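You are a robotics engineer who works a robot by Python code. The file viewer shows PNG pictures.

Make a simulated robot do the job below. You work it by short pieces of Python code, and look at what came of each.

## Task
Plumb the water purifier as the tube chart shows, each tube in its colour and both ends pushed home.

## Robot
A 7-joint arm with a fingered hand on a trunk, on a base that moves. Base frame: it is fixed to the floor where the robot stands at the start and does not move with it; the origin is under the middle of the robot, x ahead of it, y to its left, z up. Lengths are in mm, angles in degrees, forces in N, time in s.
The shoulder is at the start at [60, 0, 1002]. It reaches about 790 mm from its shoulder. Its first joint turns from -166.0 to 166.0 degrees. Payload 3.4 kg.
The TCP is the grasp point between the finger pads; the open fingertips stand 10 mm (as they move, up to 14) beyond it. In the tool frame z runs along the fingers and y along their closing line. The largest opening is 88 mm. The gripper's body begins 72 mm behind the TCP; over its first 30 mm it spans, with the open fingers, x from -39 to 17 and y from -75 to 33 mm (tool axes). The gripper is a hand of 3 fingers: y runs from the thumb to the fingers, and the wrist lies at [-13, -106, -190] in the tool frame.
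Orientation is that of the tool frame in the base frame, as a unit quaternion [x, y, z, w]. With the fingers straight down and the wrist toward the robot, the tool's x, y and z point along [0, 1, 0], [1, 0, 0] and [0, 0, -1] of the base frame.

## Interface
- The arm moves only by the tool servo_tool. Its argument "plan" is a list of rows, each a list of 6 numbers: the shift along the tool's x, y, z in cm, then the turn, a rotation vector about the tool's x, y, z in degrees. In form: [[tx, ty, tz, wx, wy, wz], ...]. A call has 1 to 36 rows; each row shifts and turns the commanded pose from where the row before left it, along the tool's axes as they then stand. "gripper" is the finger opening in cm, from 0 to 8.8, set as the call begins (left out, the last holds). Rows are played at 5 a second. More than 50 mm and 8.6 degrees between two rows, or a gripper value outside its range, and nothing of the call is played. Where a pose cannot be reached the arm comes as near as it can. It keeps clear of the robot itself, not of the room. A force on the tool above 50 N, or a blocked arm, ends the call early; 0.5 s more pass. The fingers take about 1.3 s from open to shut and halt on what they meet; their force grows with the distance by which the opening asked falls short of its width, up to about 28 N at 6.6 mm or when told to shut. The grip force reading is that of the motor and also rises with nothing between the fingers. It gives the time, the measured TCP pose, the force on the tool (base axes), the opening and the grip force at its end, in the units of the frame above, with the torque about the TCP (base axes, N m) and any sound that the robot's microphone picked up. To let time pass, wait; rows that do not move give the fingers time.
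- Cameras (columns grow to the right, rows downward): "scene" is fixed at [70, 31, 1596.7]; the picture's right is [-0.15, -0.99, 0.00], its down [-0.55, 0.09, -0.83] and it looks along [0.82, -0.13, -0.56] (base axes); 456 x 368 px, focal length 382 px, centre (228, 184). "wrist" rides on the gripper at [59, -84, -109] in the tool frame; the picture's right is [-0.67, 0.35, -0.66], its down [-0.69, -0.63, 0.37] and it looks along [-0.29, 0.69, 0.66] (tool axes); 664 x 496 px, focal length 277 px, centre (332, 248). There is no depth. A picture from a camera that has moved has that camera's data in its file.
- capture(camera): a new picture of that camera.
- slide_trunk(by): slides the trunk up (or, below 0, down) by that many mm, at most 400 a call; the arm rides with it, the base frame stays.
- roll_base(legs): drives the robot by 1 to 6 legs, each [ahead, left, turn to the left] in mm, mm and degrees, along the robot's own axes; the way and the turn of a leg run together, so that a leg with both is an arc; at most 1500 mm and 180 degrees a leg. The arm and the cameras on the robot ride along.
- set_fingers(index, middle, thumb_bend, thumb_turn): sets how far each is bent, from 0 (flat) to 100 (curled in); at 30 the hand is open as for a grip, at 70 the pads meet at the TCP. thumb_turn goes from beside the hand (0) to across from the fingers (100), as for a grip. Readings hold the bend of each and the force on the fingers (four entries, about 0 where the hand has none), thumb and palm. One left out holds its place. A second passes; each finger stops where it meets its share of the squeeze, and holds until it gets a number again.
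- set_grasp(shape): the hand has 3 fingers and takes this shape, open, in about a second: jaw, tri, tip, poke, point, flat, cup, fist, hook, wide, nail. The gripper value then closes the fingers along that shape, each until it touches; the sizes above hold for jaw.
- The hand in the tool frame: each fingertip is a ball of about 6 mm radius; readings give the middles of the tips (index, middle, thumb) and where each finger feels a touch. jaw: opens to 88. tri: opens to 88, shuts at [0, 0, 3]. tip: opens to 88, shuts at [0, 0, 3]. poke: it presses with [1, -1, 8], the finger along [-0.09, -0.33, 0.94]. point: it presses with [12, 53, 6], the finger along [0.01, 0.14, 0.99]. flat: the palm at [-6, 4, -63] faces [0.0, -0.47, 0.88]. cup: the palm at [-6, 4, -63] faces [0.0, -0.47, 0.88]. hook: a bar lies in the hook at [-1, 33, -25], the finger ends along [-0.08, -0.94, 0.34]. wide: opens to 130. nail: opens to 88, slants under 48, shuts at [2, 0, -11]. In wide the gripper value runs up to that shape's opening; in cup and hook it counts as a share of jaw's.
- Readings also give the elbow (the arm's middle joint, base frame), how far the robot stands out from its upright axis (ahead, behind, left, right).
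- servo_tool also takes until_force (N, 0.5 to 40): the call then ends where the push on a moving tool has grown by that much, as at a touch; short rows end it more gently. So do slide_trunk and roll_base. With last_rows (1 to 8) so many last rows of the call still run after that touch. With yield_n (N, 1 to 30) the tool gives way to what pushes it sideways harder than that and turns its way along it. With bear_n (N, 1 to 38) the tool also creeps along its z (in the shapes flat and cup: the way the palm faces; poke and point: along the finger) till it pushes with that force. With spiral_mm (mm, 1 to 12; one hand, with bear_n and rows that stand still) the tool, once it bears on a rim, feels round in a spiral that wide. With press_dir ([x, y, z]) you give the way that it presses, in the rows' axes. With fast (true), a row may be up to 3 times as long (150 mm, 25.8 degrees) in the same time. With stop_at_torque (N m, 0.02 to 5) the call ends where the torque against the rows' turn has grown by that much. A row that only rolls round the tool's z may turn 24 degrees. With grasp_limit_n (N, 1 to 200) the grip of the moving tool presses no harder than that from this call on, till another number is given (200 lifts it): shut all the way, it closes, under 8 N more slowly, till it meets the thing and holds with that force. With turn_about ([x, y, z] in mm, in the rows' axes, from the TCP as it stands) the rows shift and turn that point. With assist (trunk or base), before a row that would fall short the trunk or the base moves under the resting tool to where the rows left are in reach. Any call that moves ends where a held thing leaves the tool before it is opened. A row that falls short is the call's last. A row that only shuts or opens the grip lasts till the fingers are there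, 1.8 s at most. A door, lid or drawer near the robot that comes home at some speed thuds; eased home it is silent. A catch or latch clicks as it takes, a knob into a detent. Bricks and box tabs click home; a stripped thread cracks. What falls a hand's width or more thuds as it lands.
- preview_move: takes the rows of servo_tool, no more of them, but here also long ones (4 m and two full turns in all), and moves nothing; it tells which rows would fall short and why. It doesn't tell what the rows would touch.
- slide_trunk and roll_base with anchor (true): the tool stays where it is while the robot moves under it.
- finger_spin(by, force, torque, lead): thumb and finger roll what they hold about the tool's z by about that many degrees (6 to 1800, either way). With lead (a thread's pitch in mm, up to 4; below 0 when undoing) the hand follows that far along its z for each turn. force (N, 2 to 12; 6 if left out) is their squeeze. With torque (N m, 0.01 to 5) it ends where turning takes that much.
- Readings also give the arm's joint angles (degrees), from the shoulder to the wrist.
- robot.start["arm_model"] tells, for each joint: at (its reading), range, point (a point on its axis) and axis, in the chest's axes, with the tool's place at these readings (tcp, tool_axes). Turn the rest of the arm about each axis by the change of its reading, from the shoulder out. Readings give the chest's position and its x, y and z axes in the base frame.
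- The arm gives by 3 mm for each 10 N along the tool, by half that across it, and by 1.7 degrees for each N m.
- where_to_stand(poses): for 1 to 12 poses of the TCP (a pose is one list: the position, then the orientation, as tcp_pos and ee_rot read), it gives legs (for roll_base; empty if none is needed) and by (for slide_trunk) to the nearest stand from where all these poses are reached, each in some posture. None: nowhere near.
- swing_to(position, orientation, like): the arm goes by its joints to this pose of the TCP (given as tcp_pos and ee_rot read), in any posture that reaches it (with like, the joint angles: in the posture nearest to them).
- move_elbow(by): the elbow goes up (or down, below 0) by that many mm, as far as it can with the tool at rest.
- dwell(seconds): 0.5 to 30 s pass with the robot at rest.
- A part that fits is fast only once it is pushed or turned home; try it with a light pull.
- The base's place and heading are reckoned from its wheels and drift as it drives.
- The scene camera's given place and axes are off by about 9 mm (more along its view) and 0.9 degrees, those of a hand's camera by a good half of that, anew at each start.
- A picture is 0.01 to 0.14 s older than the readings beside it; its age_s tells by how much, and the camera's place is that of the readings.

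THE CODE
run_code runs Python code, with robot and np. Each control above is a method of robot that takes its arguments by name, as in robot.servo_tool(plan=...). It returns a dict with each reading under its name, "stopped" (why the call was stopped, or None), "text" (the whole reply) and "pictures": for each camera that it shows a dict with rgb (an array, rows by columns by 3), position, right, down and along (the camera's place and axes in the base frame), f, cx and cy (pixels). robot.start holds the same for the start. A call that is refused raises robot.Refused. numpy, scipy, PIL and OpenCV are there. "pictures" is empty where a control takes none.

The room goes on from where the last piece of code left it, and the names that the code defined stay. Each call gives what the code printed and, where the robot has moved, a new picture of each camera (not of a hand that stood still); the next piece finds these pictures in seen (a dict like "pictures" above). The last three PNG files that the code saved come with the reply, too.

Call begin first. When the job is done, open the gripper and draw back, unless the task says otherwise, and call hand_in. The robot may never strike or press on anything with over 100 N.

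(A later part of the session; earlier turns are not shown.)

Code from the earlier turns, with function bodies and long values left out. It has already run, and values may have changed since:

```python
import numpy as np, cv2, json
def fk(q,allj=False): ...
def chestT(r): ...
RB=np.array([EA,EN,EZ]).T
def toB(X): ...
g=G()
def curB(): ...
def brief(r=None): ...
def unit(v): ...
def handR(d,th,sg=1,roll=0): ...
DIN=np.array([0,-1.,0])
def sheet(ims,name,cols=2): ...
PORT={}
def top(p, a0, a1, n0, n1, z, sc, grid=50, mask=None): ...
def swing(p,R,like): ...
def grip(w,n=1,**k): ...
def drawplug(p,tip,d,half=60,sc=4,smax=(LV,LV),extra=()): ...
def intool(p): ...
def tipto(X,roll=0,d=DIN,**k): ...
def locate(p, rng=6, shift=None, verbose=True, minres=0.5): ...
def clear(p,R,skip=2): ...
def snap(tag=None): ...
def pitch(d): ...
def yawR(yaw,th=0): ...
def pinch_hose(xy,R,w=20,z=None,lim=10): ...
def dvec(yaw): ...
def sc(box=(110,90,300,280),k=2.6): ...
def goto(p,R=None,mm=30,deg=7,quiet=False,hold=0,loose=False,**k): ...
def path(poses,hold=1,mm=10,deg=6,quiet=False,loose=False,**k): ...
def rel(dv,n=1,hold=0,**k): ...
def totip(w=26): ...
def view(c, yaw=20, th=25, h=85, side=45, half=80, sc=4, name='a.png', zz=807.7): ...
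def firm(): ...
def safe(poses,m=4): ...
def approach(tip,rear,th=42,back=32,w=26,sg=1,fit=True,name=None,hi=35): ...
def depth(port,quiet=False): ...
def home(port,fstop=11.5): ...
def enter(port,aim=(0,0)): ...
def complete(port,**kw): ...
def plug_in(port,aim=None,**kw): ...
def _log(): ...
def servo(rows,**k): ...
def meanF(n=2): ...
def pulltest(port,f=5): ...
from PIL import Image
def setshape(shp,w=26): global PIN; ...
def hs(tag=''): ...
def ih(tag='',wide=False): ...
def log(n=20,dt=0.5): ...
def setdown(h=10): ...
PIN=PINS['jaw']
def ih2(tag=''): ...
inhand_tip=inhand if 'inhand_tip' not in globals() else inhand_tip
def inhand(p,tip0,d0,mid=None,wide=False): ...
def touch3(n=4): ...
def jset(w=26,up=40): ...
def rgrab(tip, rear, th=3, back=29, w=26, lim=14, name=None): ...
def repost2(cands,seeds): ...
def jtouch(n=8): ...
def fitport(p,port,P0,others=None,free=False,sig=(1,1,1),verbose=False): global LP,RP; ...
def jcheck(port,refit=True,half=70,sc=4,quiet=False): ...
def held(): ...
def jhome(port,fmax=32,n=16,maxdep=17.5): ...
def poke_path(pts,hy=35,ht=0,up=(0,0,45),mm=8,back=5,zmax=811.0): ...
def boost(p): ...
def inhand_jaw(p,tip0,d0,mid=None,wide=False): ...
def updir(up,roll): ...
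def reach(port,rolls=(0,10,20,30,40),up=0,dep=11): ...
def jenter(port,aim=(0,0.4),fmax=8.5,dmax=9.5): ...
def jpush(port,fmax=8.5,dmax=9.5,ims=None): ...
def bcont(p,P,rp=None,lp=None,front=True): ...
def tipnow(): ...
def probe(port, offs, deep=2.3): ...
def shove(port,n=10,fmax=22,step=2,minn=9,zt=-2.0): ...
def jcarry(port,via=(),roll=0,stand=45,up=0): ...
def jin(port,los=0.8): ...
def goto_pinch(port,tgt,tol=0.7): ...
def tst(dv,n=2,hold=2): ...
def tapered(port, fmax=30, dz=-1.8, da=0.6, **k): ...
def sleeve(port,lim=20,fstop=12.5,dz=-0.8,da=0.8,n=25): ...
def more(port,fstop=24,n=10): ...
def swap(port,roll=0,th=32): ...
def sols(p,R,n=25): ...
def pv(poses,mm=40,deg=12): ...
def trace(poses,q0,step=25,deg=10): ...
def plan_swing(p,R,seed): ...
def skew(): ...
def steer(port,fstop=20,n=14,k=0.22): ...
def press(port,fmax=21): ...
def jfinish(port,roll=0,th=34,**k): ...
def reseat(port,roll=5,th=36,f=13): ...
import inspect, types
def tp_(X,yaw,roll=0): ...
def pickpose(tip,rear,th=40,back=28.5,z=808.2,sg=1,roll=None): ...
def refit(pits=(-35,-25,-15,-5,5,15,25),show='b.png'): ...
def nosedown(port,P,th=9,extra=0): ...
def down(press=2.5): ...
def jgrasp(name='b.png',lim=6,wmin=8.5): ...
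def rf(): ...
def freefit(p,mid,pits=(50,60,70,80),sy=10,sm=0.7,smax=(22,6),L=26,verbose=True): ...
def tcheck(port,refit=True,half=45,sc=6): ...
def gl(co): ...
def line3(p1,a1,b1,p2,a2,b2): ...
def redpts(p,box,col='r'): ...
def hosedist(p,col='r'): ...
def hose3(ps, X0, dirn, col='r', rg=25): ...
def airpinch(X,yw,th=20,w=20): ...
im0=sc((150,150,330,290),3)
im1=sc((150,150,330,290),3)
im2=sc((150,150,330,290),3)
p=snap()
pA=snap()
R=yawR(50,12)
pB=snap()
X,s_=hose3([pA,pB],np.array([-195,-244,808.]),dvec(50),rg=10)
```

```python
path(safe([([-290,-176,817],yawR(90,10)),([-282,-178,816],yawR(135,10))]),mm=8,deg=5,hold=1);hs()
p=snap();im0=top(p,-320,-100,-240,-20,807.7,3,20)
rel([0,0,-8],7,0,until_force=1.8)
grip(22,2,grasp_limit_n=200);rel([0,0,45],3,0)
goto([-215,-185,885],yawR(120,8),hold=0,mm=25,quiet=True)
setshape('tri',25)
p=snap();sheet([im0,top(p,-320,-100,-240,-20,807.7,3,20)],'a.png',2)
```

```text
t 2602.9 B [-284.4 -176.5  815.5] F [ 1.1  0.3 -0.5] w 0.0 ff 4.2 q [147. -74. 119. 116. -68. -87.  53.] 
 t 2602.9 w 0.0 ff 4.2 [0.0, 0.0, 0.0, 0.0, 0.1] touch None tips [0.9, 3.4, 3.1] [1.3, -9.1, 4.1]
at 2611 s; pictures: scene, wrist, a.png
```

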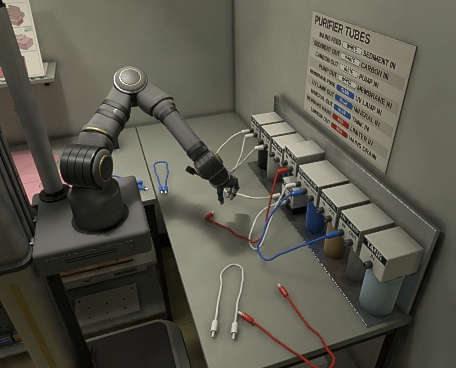

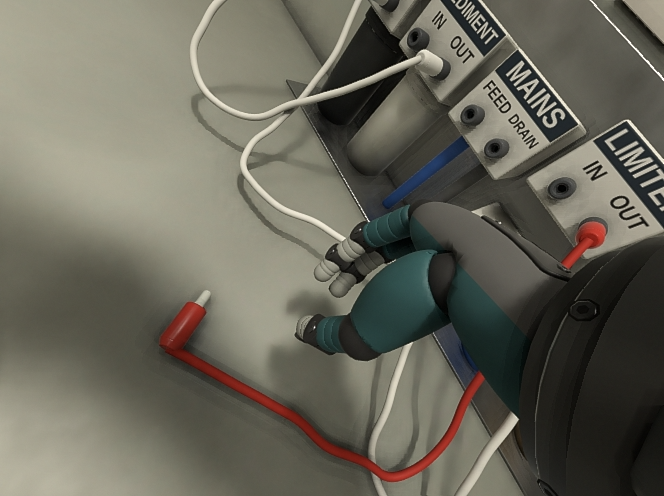

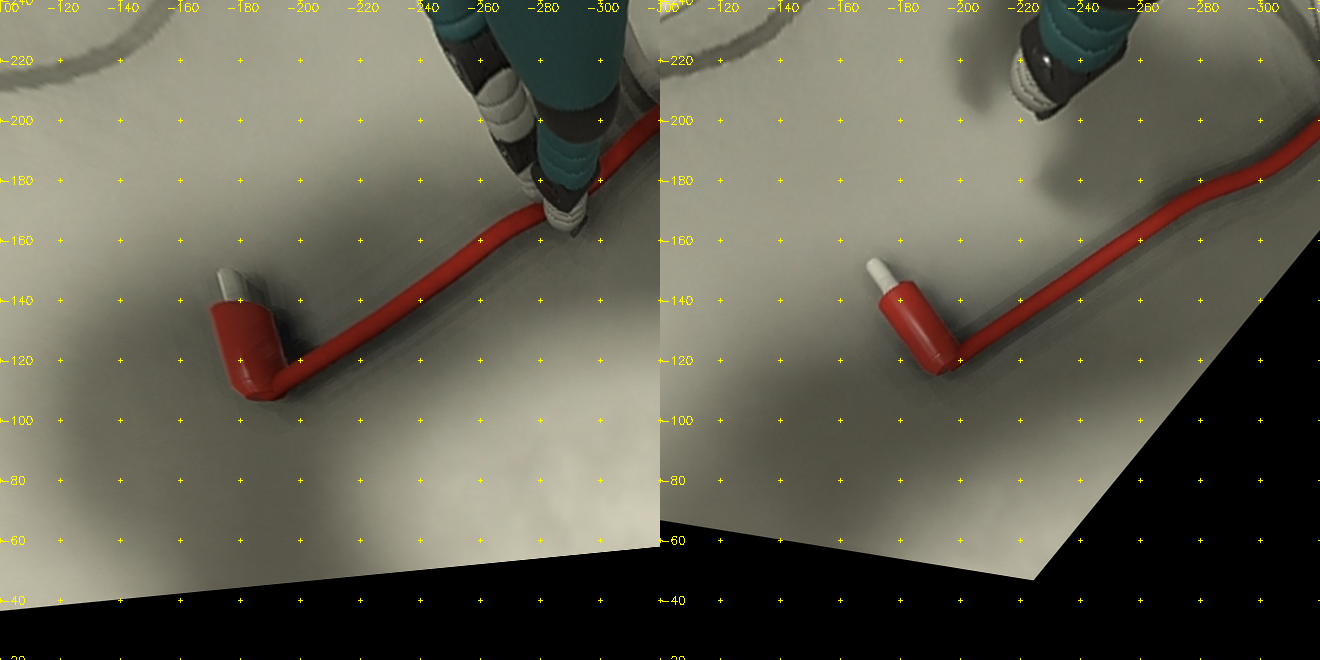

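```python
def pickpose(tip,rear,th=40,back=28.5,z=808.2,sg=1,roll=None):
    if roll is None: roll=g.proll*sg if g.r['shape'] in('jaw','tri') else 0
    d=unit([tip[0]-rear[0],tip[1]-rear[1],0]);R=handR(d,th,sg,roll)
    c=np.array([tip[0],tip[1],z])-d*back
    return c-R@PIN,R
def inhand(p,tip0,d0,mid=None,wide=False):
    return (inhand_jaw if g.r['shape'] in('jaw','tri') else inhand_tip)(p,tip0,d0,mid,wide)
def tmid(T):
    w=0.5 if g.r['shape']=='tri' else 0.64
    return ((T[0]*w+T[1]*(1-w))+T[2])/2
src=inspect.getsource(jgrasp)
print(src.count('((T[0]*0.64+T[1]*0.36)+T[2])/2'))
exec(src.replace('((T[0]*0.64+T[1]*0.36)+T[2])/2','tmid(T)'))
g.proll=-2
tip=(-170,-153);rear=(-194,-117)
pp,Rp=pickpose(tip,rear,10,25.5)
ps=[([-195,-175,870],yawR(80,10)),(pp+[0,0,35],Rp)]
Q,e,m,dq=trace([curB()]+ps+[(pp,Rp)],g.r['joint angles']);print(e,m.round(0),dq,Q[-1].round(0))
path(safe(ps),mm=15,deg=5,hold=1)
im=approach(tip,rear,th=10,back=25.5,name='c.png',hi=25,w=25)
i2=jgrasp(lim=9);print(i2)
```

```text
2
5.251477803417915e-05 [38. 24. 20.  3. 93. 51. 82.] 22.0716142924912 [ 89. -60. 127. 136.  38.   7.  76.]
t 2615.9 B [-182.9 -132.8  847.3] F [ 0.1 -0.9  1.2] w 24.5 ff 0.0 q [ 92. -46. 126. 138. -26.  11. 130.] 
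clear (35.6, 5, 'table') (60.6, 5, 'table')
t 2617.3 B [-185.3 -131.4  821.8] F [ 0.3  0.1 -0.5] w 24.5 ff 0.0 q [ 94. -52. 130. 137. -23.   7. 132.] 
fit [-169.5 -154.6  807.6] [ 33.6 -46.4  -0.1] 5.3
[ 0.1  0.7 -0.8] [809.9 806.8 808.4]
down t 2620.0 w 24.5 ff 0.2 [0.0, 0.4, 0.0, 0.0, 0.8] touch [None, None, [-4.8, -21.3, 8.5]] tips [6.6, 17.4, 2.3] [-0.1, -19.6, 1.3] stopped in row 7: the force on the tool changed by as much as was asked; the commanded pose now lies on the row's line, as far along as the tool got
shut t 2622.1 w 10.5 ff 8.8 [4.7, 6.8, 0.0, 0.0, 9.2] touch [[8.0, 5.8, 3.7], [-9.5, 8.2, 4.9], [0.1, -7.6, 3.7]] tips [8.2, 10.5, 3.9] [0.3, -12.4, 2.0] 
on table: tip [25.  -2.1  8.2] pitch 10.1 yaw -0.6 c 6.5
touch [ 7.7  5.9  3.8 -7.6  6.8  3.   0.  -8.   3. ] yaw -3.5 mid [ 0.  -0.8  3.2] axis there [-0.1 -1.8  3.7]
inhand [24.5 -1.8  9.3] 12.6 c 5.7 w 10.4 ff 8.9
True
at 2624 s; pictures: scene, wrist, c.png, b.png
```

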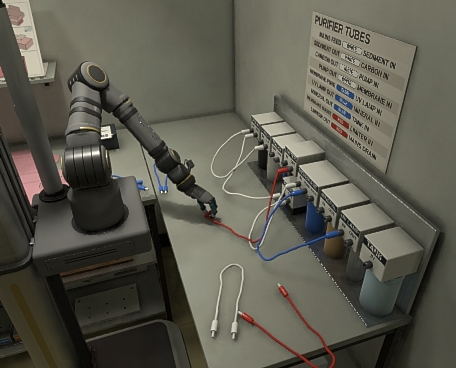

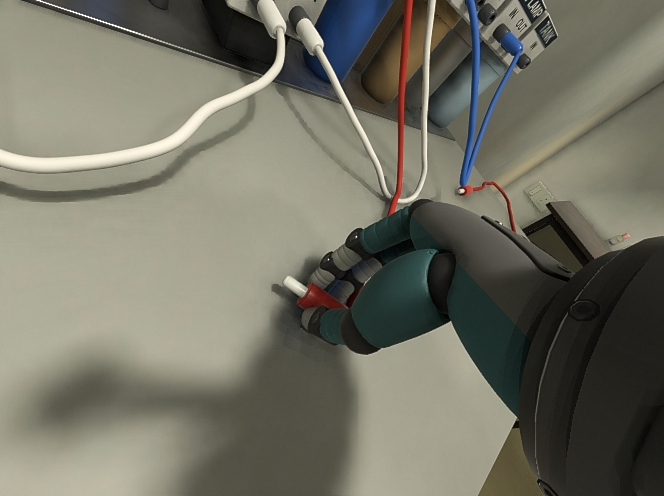

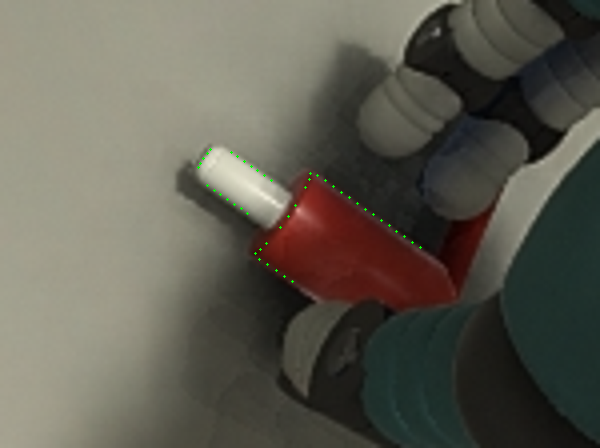

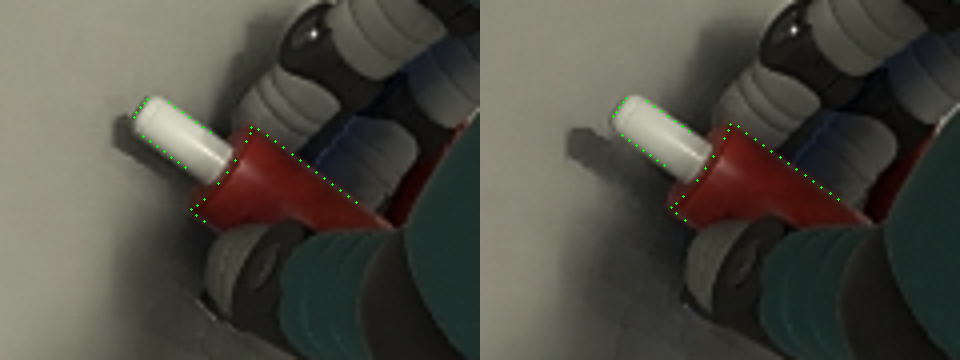

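```python
def rf(sp=(-8,0,8,20)):
    p=snap();pt=pitch(g.dir)
    c,t_,d_=freefit(p,g.jmid,pits=[pt+s for s in sp],sy=2.5 if pt<30 else 10,L=(g.tip-g.jmid)@g.dir,smax=(20,4),verbose=False)
    g.c=c
    if c<16: g.tip,g.dir=t_,d_
    print('rf',t_,'pitch',pitch(d_),'yaw',round(d_[1]*57.3,1),'c',round(c,1),'w',g.r['gripper_width'],g.r['finger forces'][:5],'t',g.r['time'])
    return drawplug(intool(p),t_,d_,half=60,smax=(20,4))
ims=[]
for X,yw in (([-180,-180,845],20),([-178,-215,865],5)):
    path(safe([tp_(X,yw,0)]),mm=10,deg=4,hold=1,quiet=True);ims.append(rf())
    if not held() or g.c>16: break
hs();sheet(ims,'a.png',3)
```

```text
rf [23.9 -1.5 10.1] pitch 14.6 yaw 0.9 c 4.3 w 10.4 [5.4, 3.8, 0.0, 0.1, 8.9] t 2625.2
rf [23.8 -1.3 10.5] pitch 15.1 yaw 1.4 c 5.8 w 10.4 [5.3, 3.7, 0.2, 0.0, 8.9] t 2626.4
 t 2626.4 w 10.4 ff 9.1 [5.3, 3.7, 0.2, 0.0, 8.9] touch [[7.3, 6.5, 3.8], [-7.6, 7.3, 3.0], [0.1, -7.5, 3.5]] tips [7.4, 10.3, 3.4] [0.3, -12.4, 2.0]
at 2626 s; pictures: scene, wrist, a.png
```

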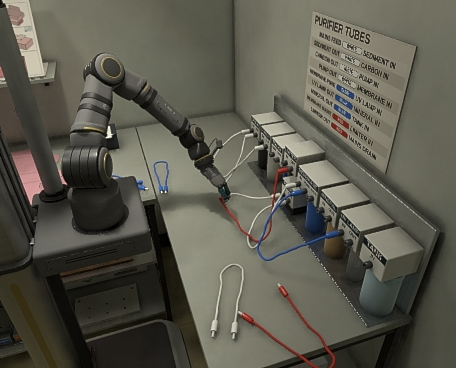

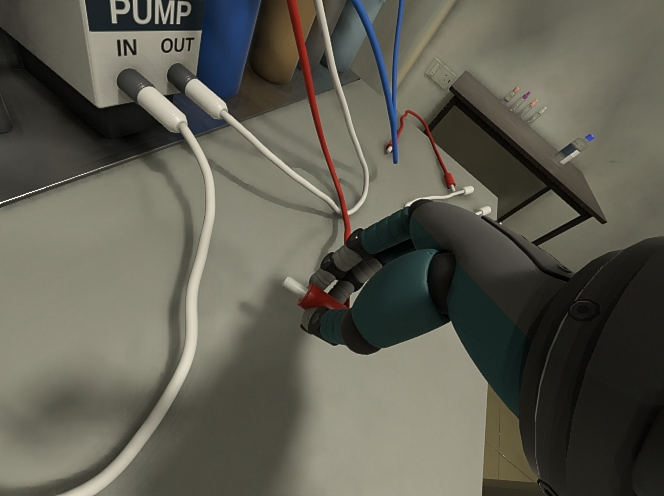

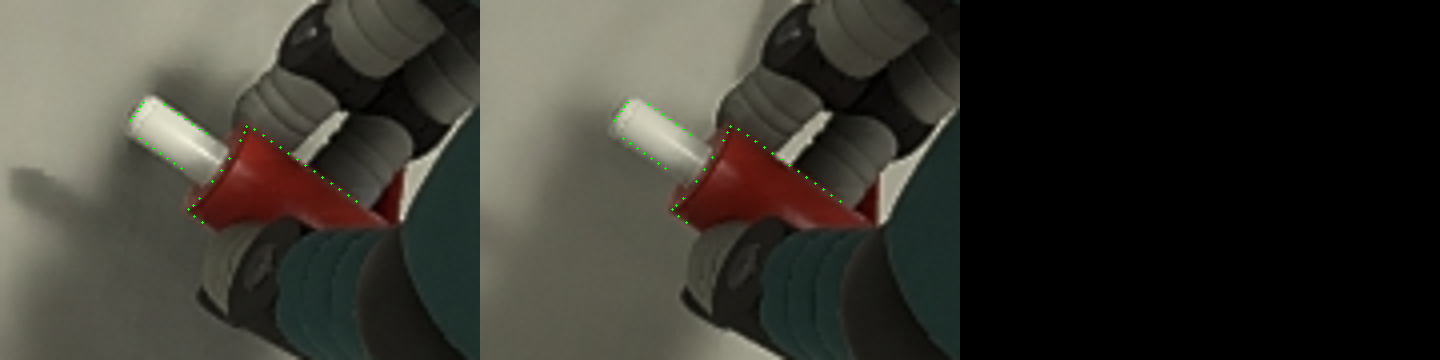

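```python
ims=[];P=np.array([-168.3,-366.6,960.3])
for X,yw,rl in (([-173,-270,930],2,3),(P+[0,40,0],0,6)):
    path(safe([tp_(X,yw,rl)]),mm=12,deg=4,hold=1,quiet=True);ims.append(rf())
    if not held() or g.c>16: break
sheet(ims,'a.png',3)
f=locate(g.last,verbose=False,minres=0.35);print(f(PORT['Dr']) if f else None)
if f: P=(P+f(PORT['Dr']))/2
g.P=P.copy();g.P0=P.copy();g.jyaw=g.dir[1]
if held() and g.c<16 and 3<pitch(g.dir)<24:
    tipto(P+[0,14,0],roll=6,mm=7,deg=4,hold=1,quiet=True);Image.fromarray(jcheck('Dr')).save('b.png')
```

```text
rf [23.7 -1.9 10.5] pitch 15.5 yaw 0.2 c 5.9 w 10.4 [5.2, 3.7, 0.1, 0.0, 8.7] t 2628.4
rf [24.  -2.2  9.9] pitch 14.0 yaw -0.2 c 9.4 w 10.4 [5.2, 3.9, 0.0, 0.0, 8.8] t 2630.2
[-168.  -367.1  959.1]
off [ 0.4 14.8  2.3] dir [0.7 1.7] | hand [24.6 -2.7  9.2] 12.3 c 4.2 | P [-167.5 -367.   960. ] 8.2 | F [ 0.2 -0.5 -0.7] ff 9.2 w 10.4
at 2632 s; pictures: scene, wrist, a.png, b.png
```

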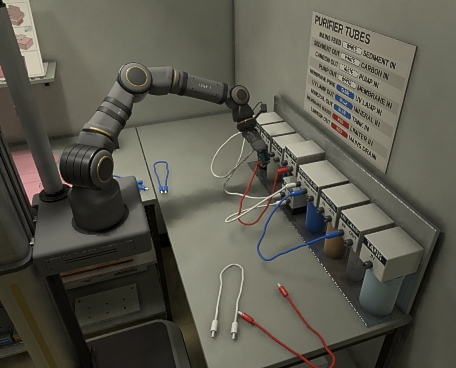

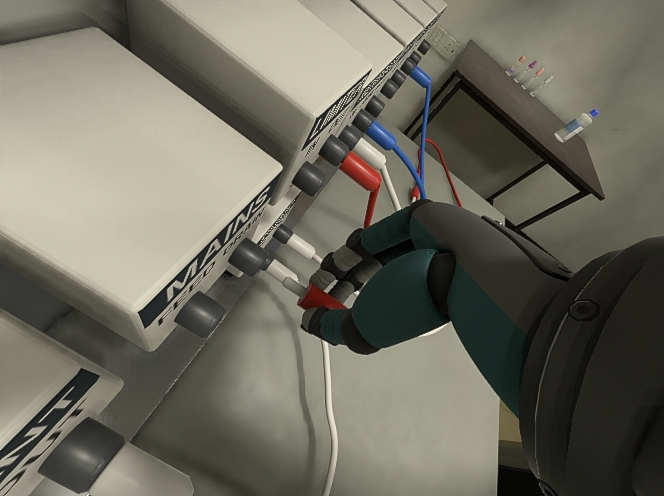

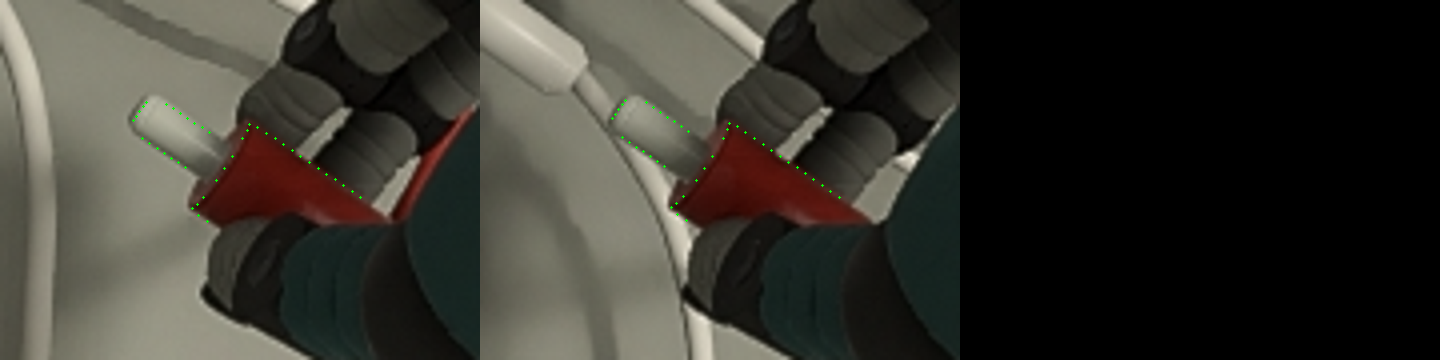

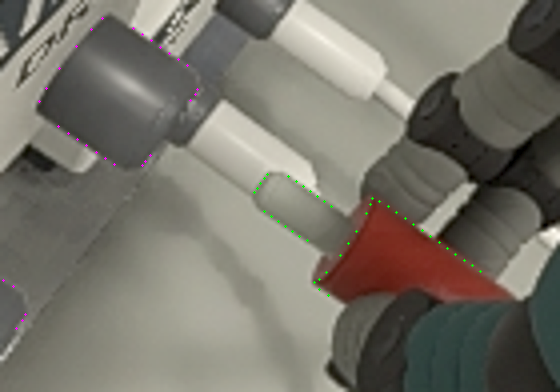

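```python
def jin(port,los=1.2,fmax=6.5):
    v=g.last['position']-g.P;v=unit([v[0],0,v[2]]);ok=jenter(port,aim=(v[0]*los,v[2]*los),fmax=fmax)
    if not ok and held() and -1.5<g.dep<3 and g.F[1]>2.5:
        r_=probe(port,[(v[0]*k,v[2]*k) for k in (1.9,-1.9,3.6,-3.6)]);print('probe',r_)
        if r_ is not None: jcheck(port,refit=False);ok=jpush(port,fmax)
    return ok
ok=jin('Dr');print(ok,g.dep)
```

```text
off [0.4 6.5 0.4] dir [0.3 1.3] | hand [24.4 -2.5  9.3] 12.6 c 4.9 | P [-167.6 -367.   958.4] 5.3 | F [ 0.4  0.5 -1. ] ff 8.7 w 10.4 
off [1.6 3.6 0.9] dir [0.6 2.1] | hand [24.7 -2.7  9.1] 12.0 c 5.4 | P [-168.6 -367.3  959.4] 5.5 | F [-0.4  0.6 -0.5] ff 9.0 w 10.4 
off [0.3 3.1 1.2] dir [0.7 2.1] | hand [24.7 -2.7  9.1] 12.1 c 5.4 | P [-168.8 -366.9  959.6] 4.9 | F [-0.9 -0.1 -1.1] ff 9.4 w 10.4 
off [0.1 0.4 0.8] dir [0.7 2. ] | hand [24.7 -2.7  9.1] 12.1 c 0 | P [-167.3 -366.5  959.1] 4.5 | F [-0.2  0.2  0. ] ff 9.3 w 10.4 
off [ 0.8 -0.6  1.3] dir [0.7 2.1] | hand [24.7 -2.7  9.1] 12.1 c 0 | P [-168.4 -366.1  958.5] 4.8 | F [-0.3 -0.1 -0.3] ff 8.6 w 10.4 
off [ 0.8 -2.3  1.8] dir [0.7 2. ] | hand [24.7 -2.7  9.1] 12.1 c 0 | P [-168.  -366.9  959.5] 3.8 | F [-0.2  0.2 -0.1] ff 9.2 w 10.2 
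off [ 0.2 -3.3  2.2] dir [0.7 2. ] | hand [24.7 -2.7  9.1] 12.1 c 0 | P [-167.4 -366.8  958.3] 4.1 | F [-0.3  1.9 -0.4] ff 9.3 w 10.2 
off [ 0.4 -4.3  2.1] dir [0.7 2. ] | hand [24.7 -2.7  9.1] 12.1 c 0 | P [-166.9 -366.6  958.9] 4.4 | F [-0.1  2.5 -0.5] ff 9.3 w 10.0 
off [ 0.4 -4.8  2. ] dir [0.6 1.9] | hand [24.7 -2.7  9.1] 12.1 c 0 | P [-166.9 -366.6  958.9] 4.5 | F [-0.9  3.6 -0. ] ff 8.5 w 8.3 
off [ 0.2 -5.7  2. ] dir [0.6 1.9] | hand [24.7 -2.7  9.1] 12.1 c 0 | P [-168.7 -366.1  959.1] 4.4 | F [-0.7  5.2 -0.3] ff 8.7 w 8.3 
off [ 0.5 -7.8  1.9] dir [0.6 1.8] | hand [24.7 -2.7  9.1] 12.1 c 0 | P [-169.  -366.7  959.8] 2.5 | F [-0.2  4.6 -0.2] ff 9.3 w 8.5 
off [ 0.6 -8.8  2.3] dir [0.6 1.6] | hand [24.7 -2.7  9.1] 12.1 c 0 | P [-167.9 -365.9  959.2] 2.3 | F [-1.1  6.4 -0.2] ff 8.9 w 8.5 
off [ 0.4 -9.3  2.3] dir [0.6 1.6] | hand [24.7 -2.7  9.1] 12.1 c 0 | P [-167.9 -366.   959.2] 2.3 | F [-0.9  6.4 -0.5] ff 9.3 w 8.5 
off [  0.5 -10.3   2.3] dir [0.6 1.6] | hand [24.7 -2.7  9.1] 12.1 c 0 | P [-167.9 -366.4  959.5] 1.7 | F [-1.1  8.8 -0.1] ff 9.2 w 8.5 
True 10.276115560612084
at 2642 s; pictures: scene, wrist, a.png
```

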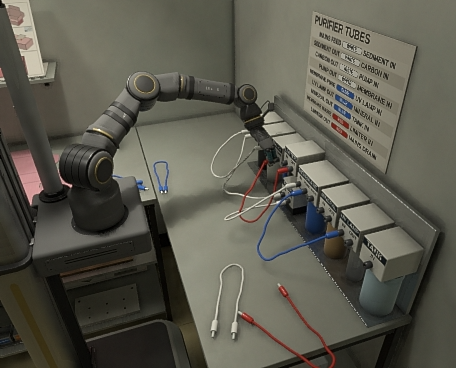

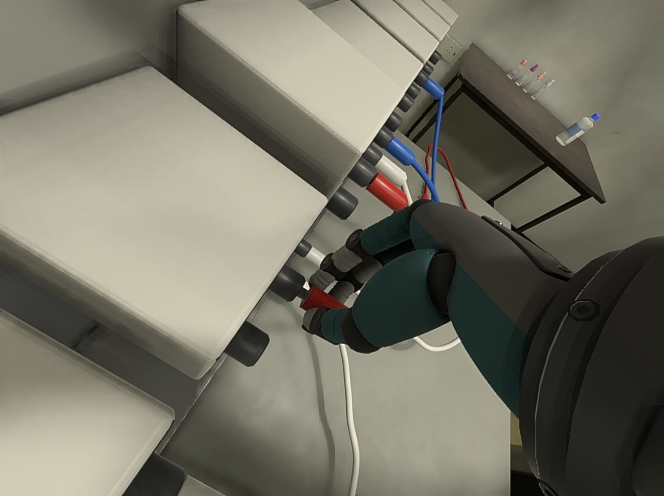

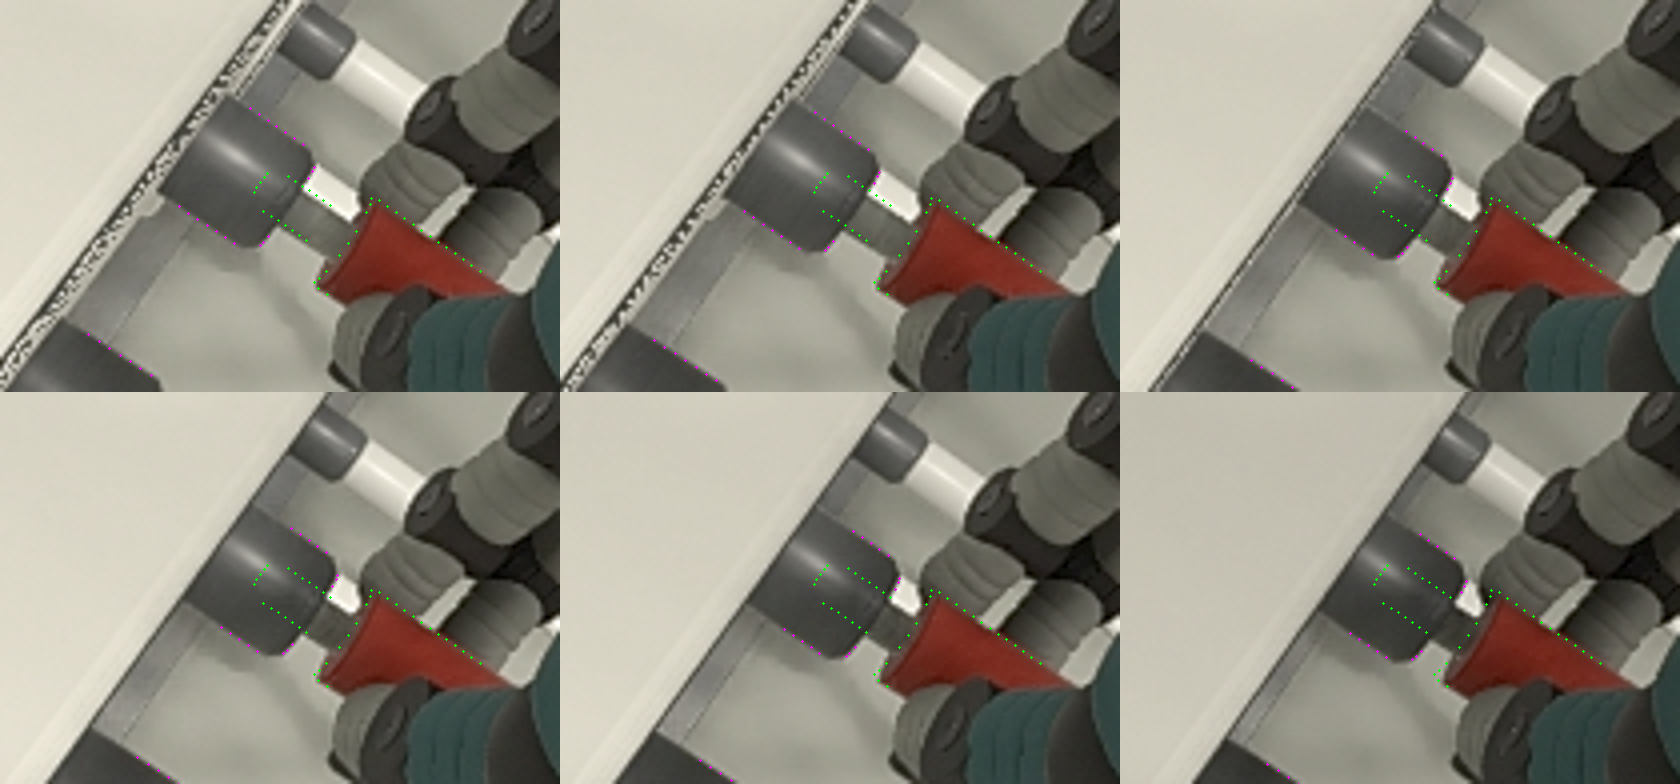

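```python
ok=jfinish('Dr',roll=5,th=34)
```

```text
seat [ 0.1 -7.7 -0.1] [  0.2 -57.3   0.3] 8.1
clear (27.9, 2, 13) (20.9, 2, 13)
pinch at [ 0.7 25.2 -0.9]
[ 0.2 -0.8  0.2]
   depth 8.4 lat [ 0.4 -0.2] dir [2.8 0.9] c 8.6 F [ 0.2 -0.8  0.2] w 10.5 20.1 
  dep 8.0 skew 2.1 dir [ 2.2 -0.3] F [-0.5  2.7 -0.7] pinch [ 0.9 24.6 -0.9] w 10.5 20.1 
  dep 7.9 skew 2.5 dir [2.9 0.1] F [ 0.3  5.  -0.1] pinch [ 0.6 24.3 -0.9] w 10.6 20.7 
  dep 7.8 skew 1.8 dir [ 1.8 -0.4] F [-1.4  5.1 -0. ] pinch [ 0.9 24.3 -1. ] w 10.6 20.3 
  dep 7.9 skew 2.1 dir [2.6 0.4] F [-1.4  6.5  0.1] pinch [ 1.  24.1 -1.2] w 10.6 19.9 
  dep 8.4 skew 0.9 dir [1.5 0.8] F [-2.2  9.5  0.1] pinch [ 1.4 23.2 -1.7] w 10.5 20.3 
   depth 8.7 lat [ 0.4 -0.3] dir [2.3 1.1] c 10.7 F [-1.3 10.  -0. ] w 9.9 28.4 
  dep 8.7 skew 0.7 dir [ 0.6 -0.3] F [-1.7 11.5  0.1] pinch [ 1.5 22.5 -2.1] w 9.9 27.7 
  dep 9.4 skew 1.0 dir [1.5 0.7] F [-1.3 13.3 -0.2] pinch [ 1.3 21.7 -2.1] w 9.9 28.0 
   ** 2664.1 heard: snap
  dep 13.2 skew 0.4 dir [1.4 1.7] F [-1.   9.9  0.2] pinch [ 1.6 18.2 -2.3] w 9.9 28.0 ['heard: snap']
  dep 13.1 skew 0.4 dir [0.8 0.5] F [-1.7 12.2  0.2] pinch [ 1.8 18.  -1.7] w 9.9 28.0 
  dep 13.2 skew 0.1 dir [0.6 1. ] F [-2.4 14.6  0.1] pinch [ 1.8 17.5 -2.3] w 9.9 27.8 
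snapped True
seat [  0.3 -13.3  -0.2] [  0.5 -57.3   1.1] 10.6
DONE ['Mp', 'Ui', 'Po', 'Mi', 'Pi', 'Co', 'So', 'Ci', 'Lo', 'Dr']
at 2672 s; pictures: scene, wrist, a.png, b.png
```

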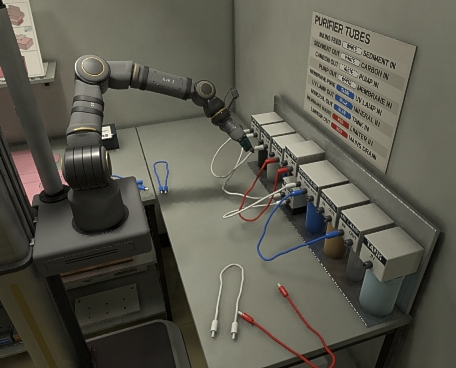

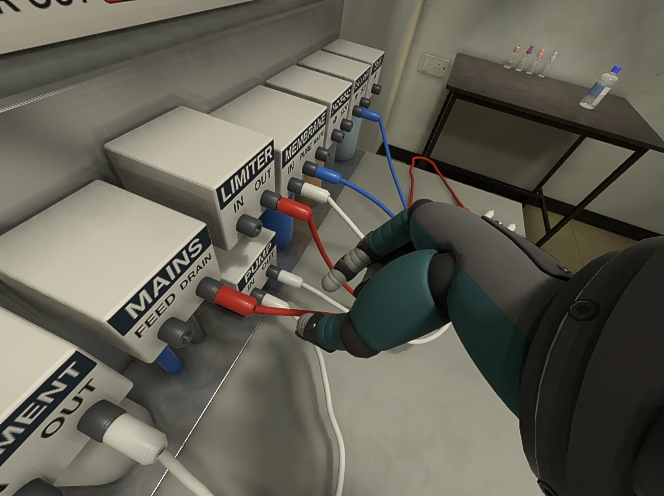

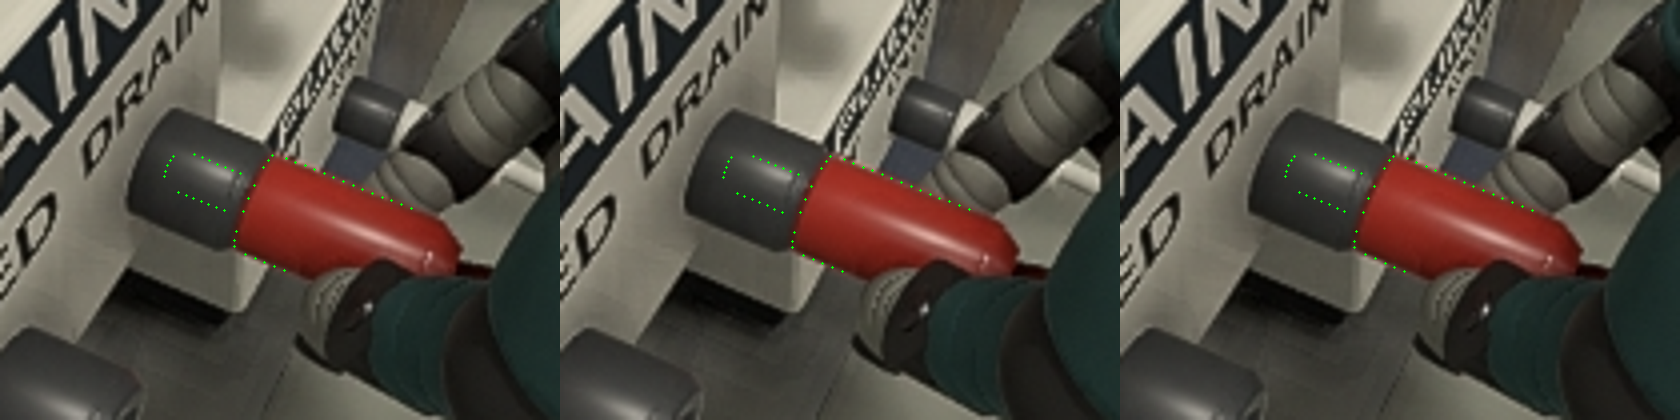

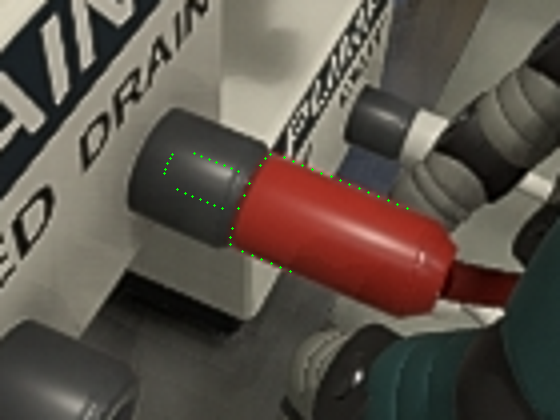

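```python
goto([-255,-290,1040],handR(DIN,36,1,5),quiet=True)
reseat('Lo',roll=5,th=36)
goto([-230,-230,1060],yawR(20,25),hold=1)
Image.fromarray(sc((140,110,420,368),3.5)).save('c.png')
```

```text
clear (11.3, 3, 33)
pinch at [ 0.3 19.6 -1.1]
   depth 11.7 lat [ 0.3 -0.2] dir [0.2 0.4] c 10.6 F [-0.1 -0.3  0.3] w 19.2 0.0 
   depth 12.3 lat [ 0.4 -0.3] dir [2.1 0.7] c 10.4 F [-0.1  2.4  0.1] w 9.2 14.7 
   depth 12.7 lat [ 0.4 -0.2] dir [1.1 1.4] c 9.3 F [-0.4  4.1  0.2] w 9.3 19.9 
   depth 12.7 lat [ 0.4 -0.2] dir [1.3 1.1] c 9.6 F [ 1.1  4.  -0.1] w 8.6 19.5 
   depth 12.8 lat [ 0.4 -0.3] dir [2.1 1.1] c 9.6 F [0.6 8.3 0. ] w 8.6 19.9 
   depth 12.9 lat [ 0.4 -0.3] dir [3.  0.8] c 11.0 F [ 1.1 10.1 -0.2] w 8.6 19.8 
   depth 13.1 lat [ 0.4 -0.3] dir [2.5 0.5] c 10.8 F [ 1.  12.8  0.1] w 8.7 20.0 
   depth 13.3 lat [ 0.4 -0.3] dir [2.8 1.1] c 11.1 F [ 2.  15.9 -0.5] w 8.7 20.4 
seat [  0.4 -13.   -0.2] [  0.4 -57.3   0.6] 9.5
DONE ['Mp', 'Ui', 'Po', 'Mi', 'Pi', 'Co', 'So', 'Ci', 'Dr', 'Lo']
t 2693.0 B [-229.1 -229.1 1059.1] F [-0.2 -0.2 -0.6] w 19.4 ff 0.1 q [ 75. -30.  82. 124.  -8.  32.  97.]
at 2693 s; pictures: scene, wrist, b.png, c.png
```

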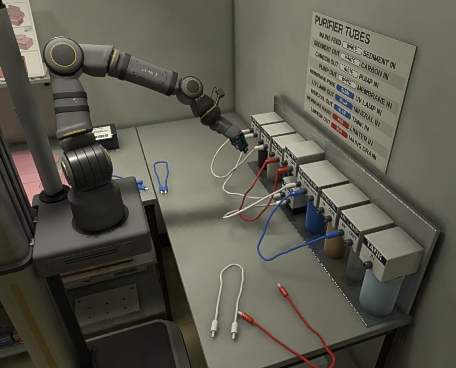

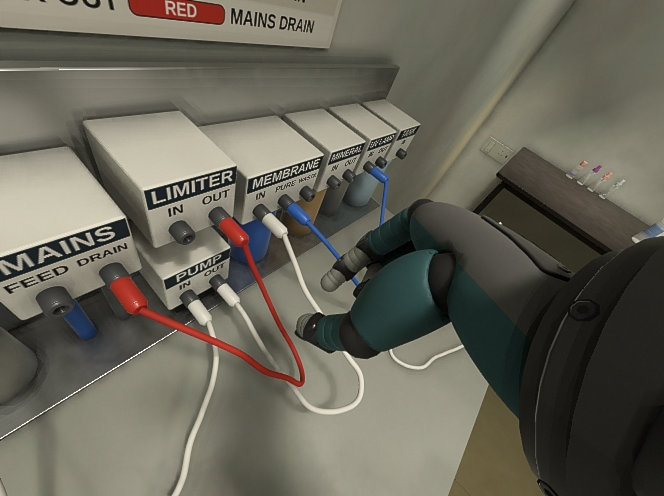

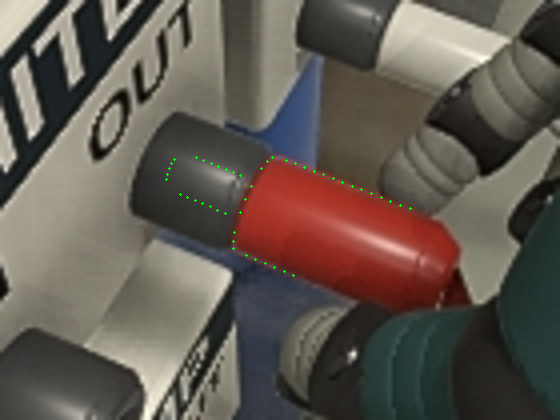

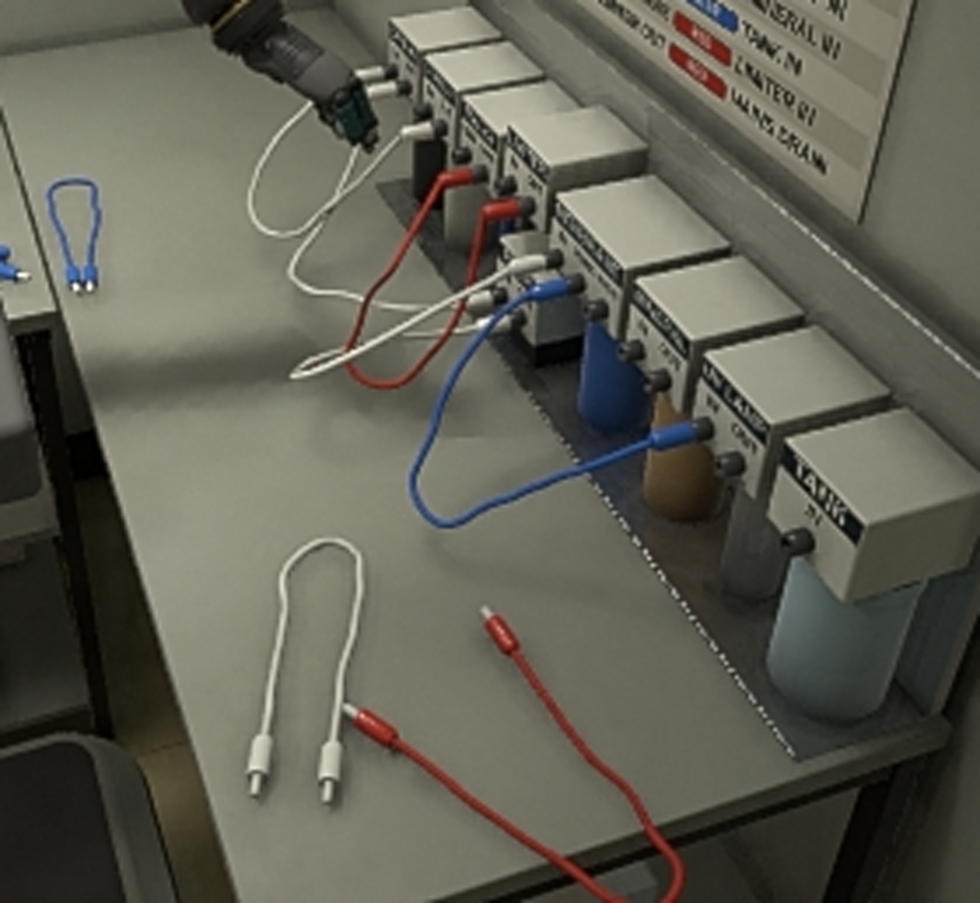

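```python
g.dir=unit([np.cos(np.radians(13)),0,np.sin(np.radians(13))]);g.tip=np.array([0,-1.5,3.5])+g.dir*25
pk=(np.array([-595,-70,812.]),yawR(-90,10))
poses=[pk,([-520,-100,860],yawR(-80,10)),([-330,-110,900],yawR(-50,10)),([-130,-160,960],yawR(-15,12)),tp_(PORT['Si']+[0,45,0],0,12),tp_(PORT['Si']+[0,-9,0],0,12)]
out=[]
for q_,pts in sols(*pk,n=30):
    Q,e,m,dq=trace(poses,q_);out.append((round(e,1),round(m.min()),round(dq),q_,Q[-1].round(0),pts[3].round(0)))
for o in sorted(out,key=lambda o:(o[0]>2,-o[1]))[:10]: print(o)
print(clear(*tp_(PORT['Si']+[0,-9,0],0,12)),clear(*tp_(PORT['Si']+[0,-9,0],0,6)))
```

```text
(np.float64(0.0), 27, 12, array([  5.,  73., -51.,  82.,  21.,  66., 132.]), array([-43.,  68., -39.,  36.,   8.,  83., 120.]), array([-305.,  -68., 1159.]))
(np.float64(0.0), 27, 12, array([  5.,  73., -51.,  82.,  21.,  66., 132.]), array([-43.,  68., -39.,  36.,   8.,  83., 120.]), array([-305.,  -68., 1158.]))
(np.float64(0.0), 27, 12, array([  5.,  73., -50.,  82.,  20.,  66., 132.]), array([-43.,  68., -39.,  36.,   8.,  83., 120.]), array([-306.,  -67., 1160.]))
(np.float64(0.0), 27, 12, array([  6.,  72., -49.,  82.,  20.,  66., 133.]), array([-43.,  68., -39.,  36.,   8.,  83., 120.]), array([-308.,  -67., 1162.]))
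(np.float64(0.0), 22, 12, array([  -4.,   88.,  -70.,   82., -134.,  -74.,  -61.]), array([ -50.,   83.,  -87.,   36., -124.,  -90.,  -71.]), array([-271.,  -78., 1099.]))
(np.float64(0.0), 22, 12, array([  -4.,   88.,  -70.,   82., -134.,  -74.,  -61.]), array([ -50.,   83.,  -87.,   36., -124.,  -90.,  -71.]), array([-271.,  -78., 1099.]))
(np.float64(0.0), 22, 12, array([ 62.,  64.,  33.,  82., 121., -82.,  -3.]), array([-17.,  70.,  45.,  36., 112., -93., -42.]), array([-467.,   53., 1193.]))
(np.float64(0.0), 22, 12, array([ 62.,  64.,  33.,  82., 121., -82.,  -3.]), array([-17.,  70.,  45.,  36., 112., -93., -42.]), array([-467.,   53., 1193.]))
(np.float64(0.0), 22, 12, array([  -4.,   88.,  -70.,   82., -134.,  -74.,  -61.]), array([ -50.,   83.,  -87.,   36., -124.,  -90.,  -71.]), array([-271.,  -78., 1099.]))
(np.float64(0.0), 22, 12, array([ 62.,  64.,  33.,  82., 121., -82.,  -3.]), array([-17.,  70.,  45.,  36., 112., -93., -42.]), array([-467.,   53., 1192.]))
(-1.6, 2, 31) (1.9, 2, 31)
at 2693 s; pictures: none, as the robot has not moved
```

```python
def pswing(tgt,R,seed,zmin=930,nmin=-290):
    q,e,P=plan_swing(tgt,R,seed);q0=np.array(g.r['joint angles']);C=chestT(g.r);worst=(1e9,)
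    for t in np.linspace(0,1,21):
        T=C@fk(q0+(q-q0)*t);c=clear(toB(T[:3,3]),RB.T@T[:3,:3]);worst=min(worst,c,key=lambda x:x[0])
    print('worst clearance',worst)
    if e<2 and P[:,2].min()>zmin and P[:,1].min()>nmin and worst[0]>25: swing(np.array(tgt,float),R,q);return True
    print('not swung');return False
goto([-300,-170,1080],yawR(5,15),quiet=True)
ok=pswing([-480,-150,1020],yawR(-40,10),[5,50,-51,100,21,60,132])
if ok:
    setshape('tri',25)
    im=view((-600,-55),yaw=-88,th=10,h=90,side=45,half=90);brief()
```

```text
[-36.  30. -65. 107. -12.  61. 114.] 0.0 min [-480.  -185.8  985.7] max [-299.1 -149.3 1113.2]
worst clearance (158.1, 13, 0)
t 2698.9 B [-480.3 -150.5 1019.7] F [-0.5 -0.8 -0.4] w 19.4 ff 0.0 q [-35.  30. -64. 106. -13.  61. 115.] 
t 2705.0 B [-586.1   -9.8  894.1] F [ 0.7  0.1 -0.5] w 22.2 ff 0.1 q [ -0.  54. -56. 103.   9.  61. 127.]
at 2705 s; pictures: scene, wrist, a.png
```

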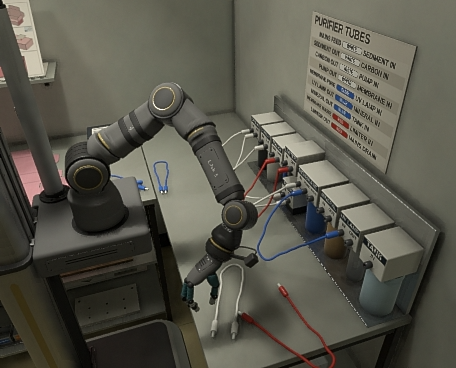

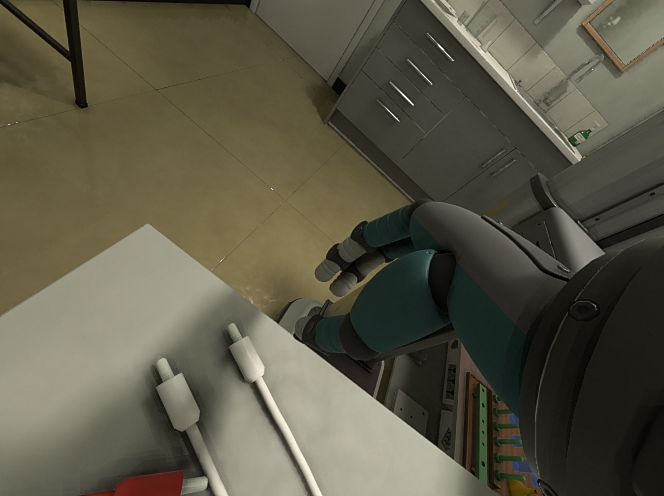

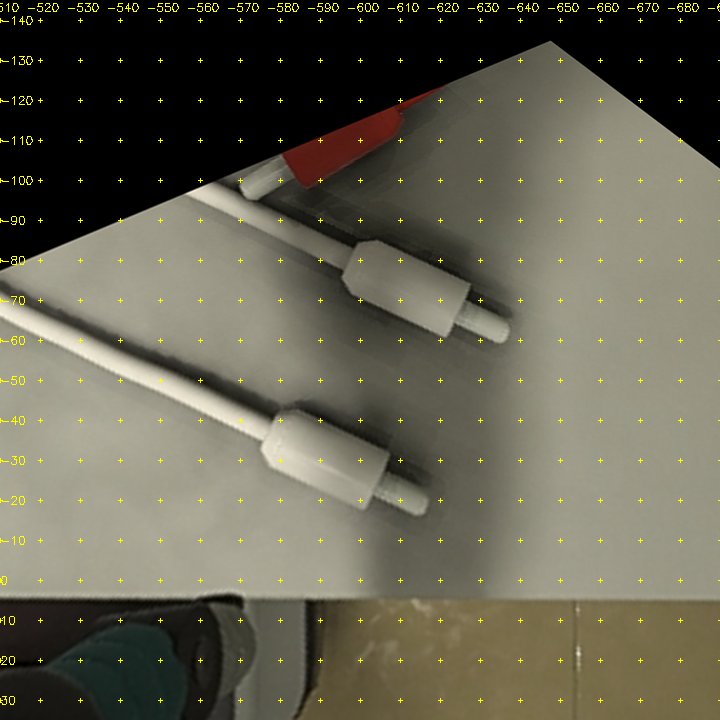

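```python
im=approach((-637,-61.5),(-596.5,-80),th=10,back=25.5,name='c.png',hi=30,w=25)
i2=jgrasp(lim=9);print(i2)
```

```text
clear (35.6, 5, 'table') (65.6, 5, 'table')
t 2707.1 B [-612.2  -73.4  823.7] F [-0.1 -0.2  0.2] w 22.2 ff 0.2 q [ 20.  78. -47.  59.  23.  89. 150.] 
fit [-638.6  -61.5  807.6] [-51.3  25.5  -0.2] 12.7
Traceback (most recent call last):
  File "code310", line 1, in <module>
    im=approach((-637,-61.5),(-596.5,-80),th=10,back=25.5,name='c.png',hi=30,w=25)
  File "code105", line 12, in approach
    Image.fromarray(im).save('a.png');raise Short('fit differs')
                                      ^^^^^^^^^^^^^^^^^^^^^^^^^^
Short: fit differs
at 2707 s; pictures: scene, wrist, a.png
```

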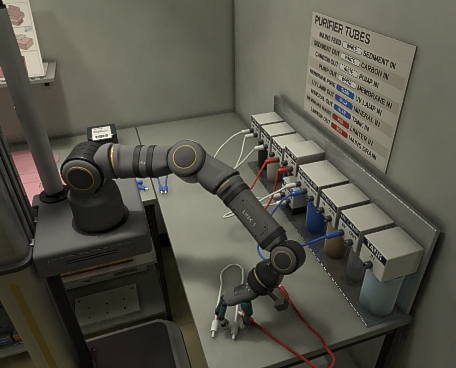

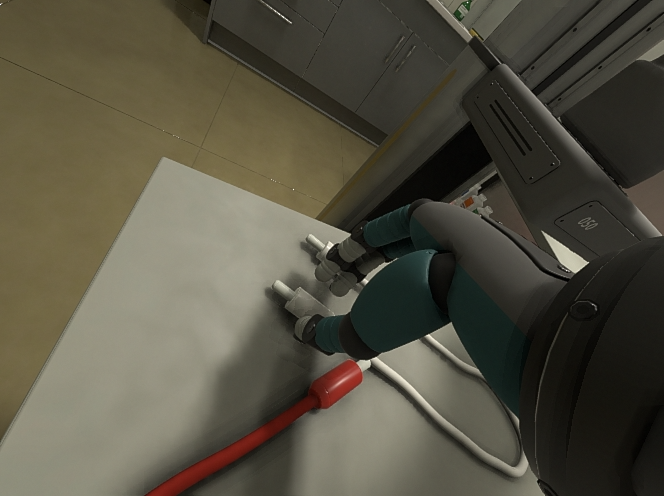

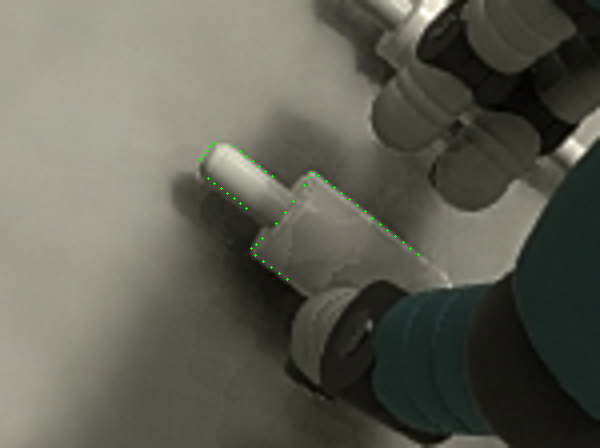

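```python
i2=jgrasp(lim=9);print(i2)
```

```text
[ 0.5  0.5 -0.5] [809.2 807.1 807.6]
down t 2710.4 w 26.3 ff 0.0 [0.0, 0.8, 0.0, 0.0, 0.0] touch [None, [-10.9, 17.1, 10.0], None] tips [6.8, 18.3, 3.3] [-0.3, -20.7, 2.4] stopped in row 8: the force on the tool changed by as much as was asked; the commanded pose now lies on the row's line, as far along as the tool got
shut t 2712.2 w 12.7 ff 9.0 [3.8, 3.2, 0.0, 0.1, 7.1] touch [[7.2, 4.9, 4.6], [-7.7, 5.8, 1.9], [0.1, -8.9, 2.8]] tips [6.6, 8.0, 2.4] [-1.3, -12.9, 2.0] 
on table: tip [24.8 -4.   7.3] pitch 10.2 yaw -1.8 c 12.2
touch [ 6.8  4.8  3.6 -7.1  6.   1.7  0.1 -8.8  2.7] yaw -4.7 mid [-0.  -1.7  2.7] axis there [-0.1 -3.2  2.8]
inhand [23.9 -4.   7.8] 11.6 c 12.3 w 12.9 ff 9.2
True
at 2714 s; pictures: scene, wrist, b.png
```

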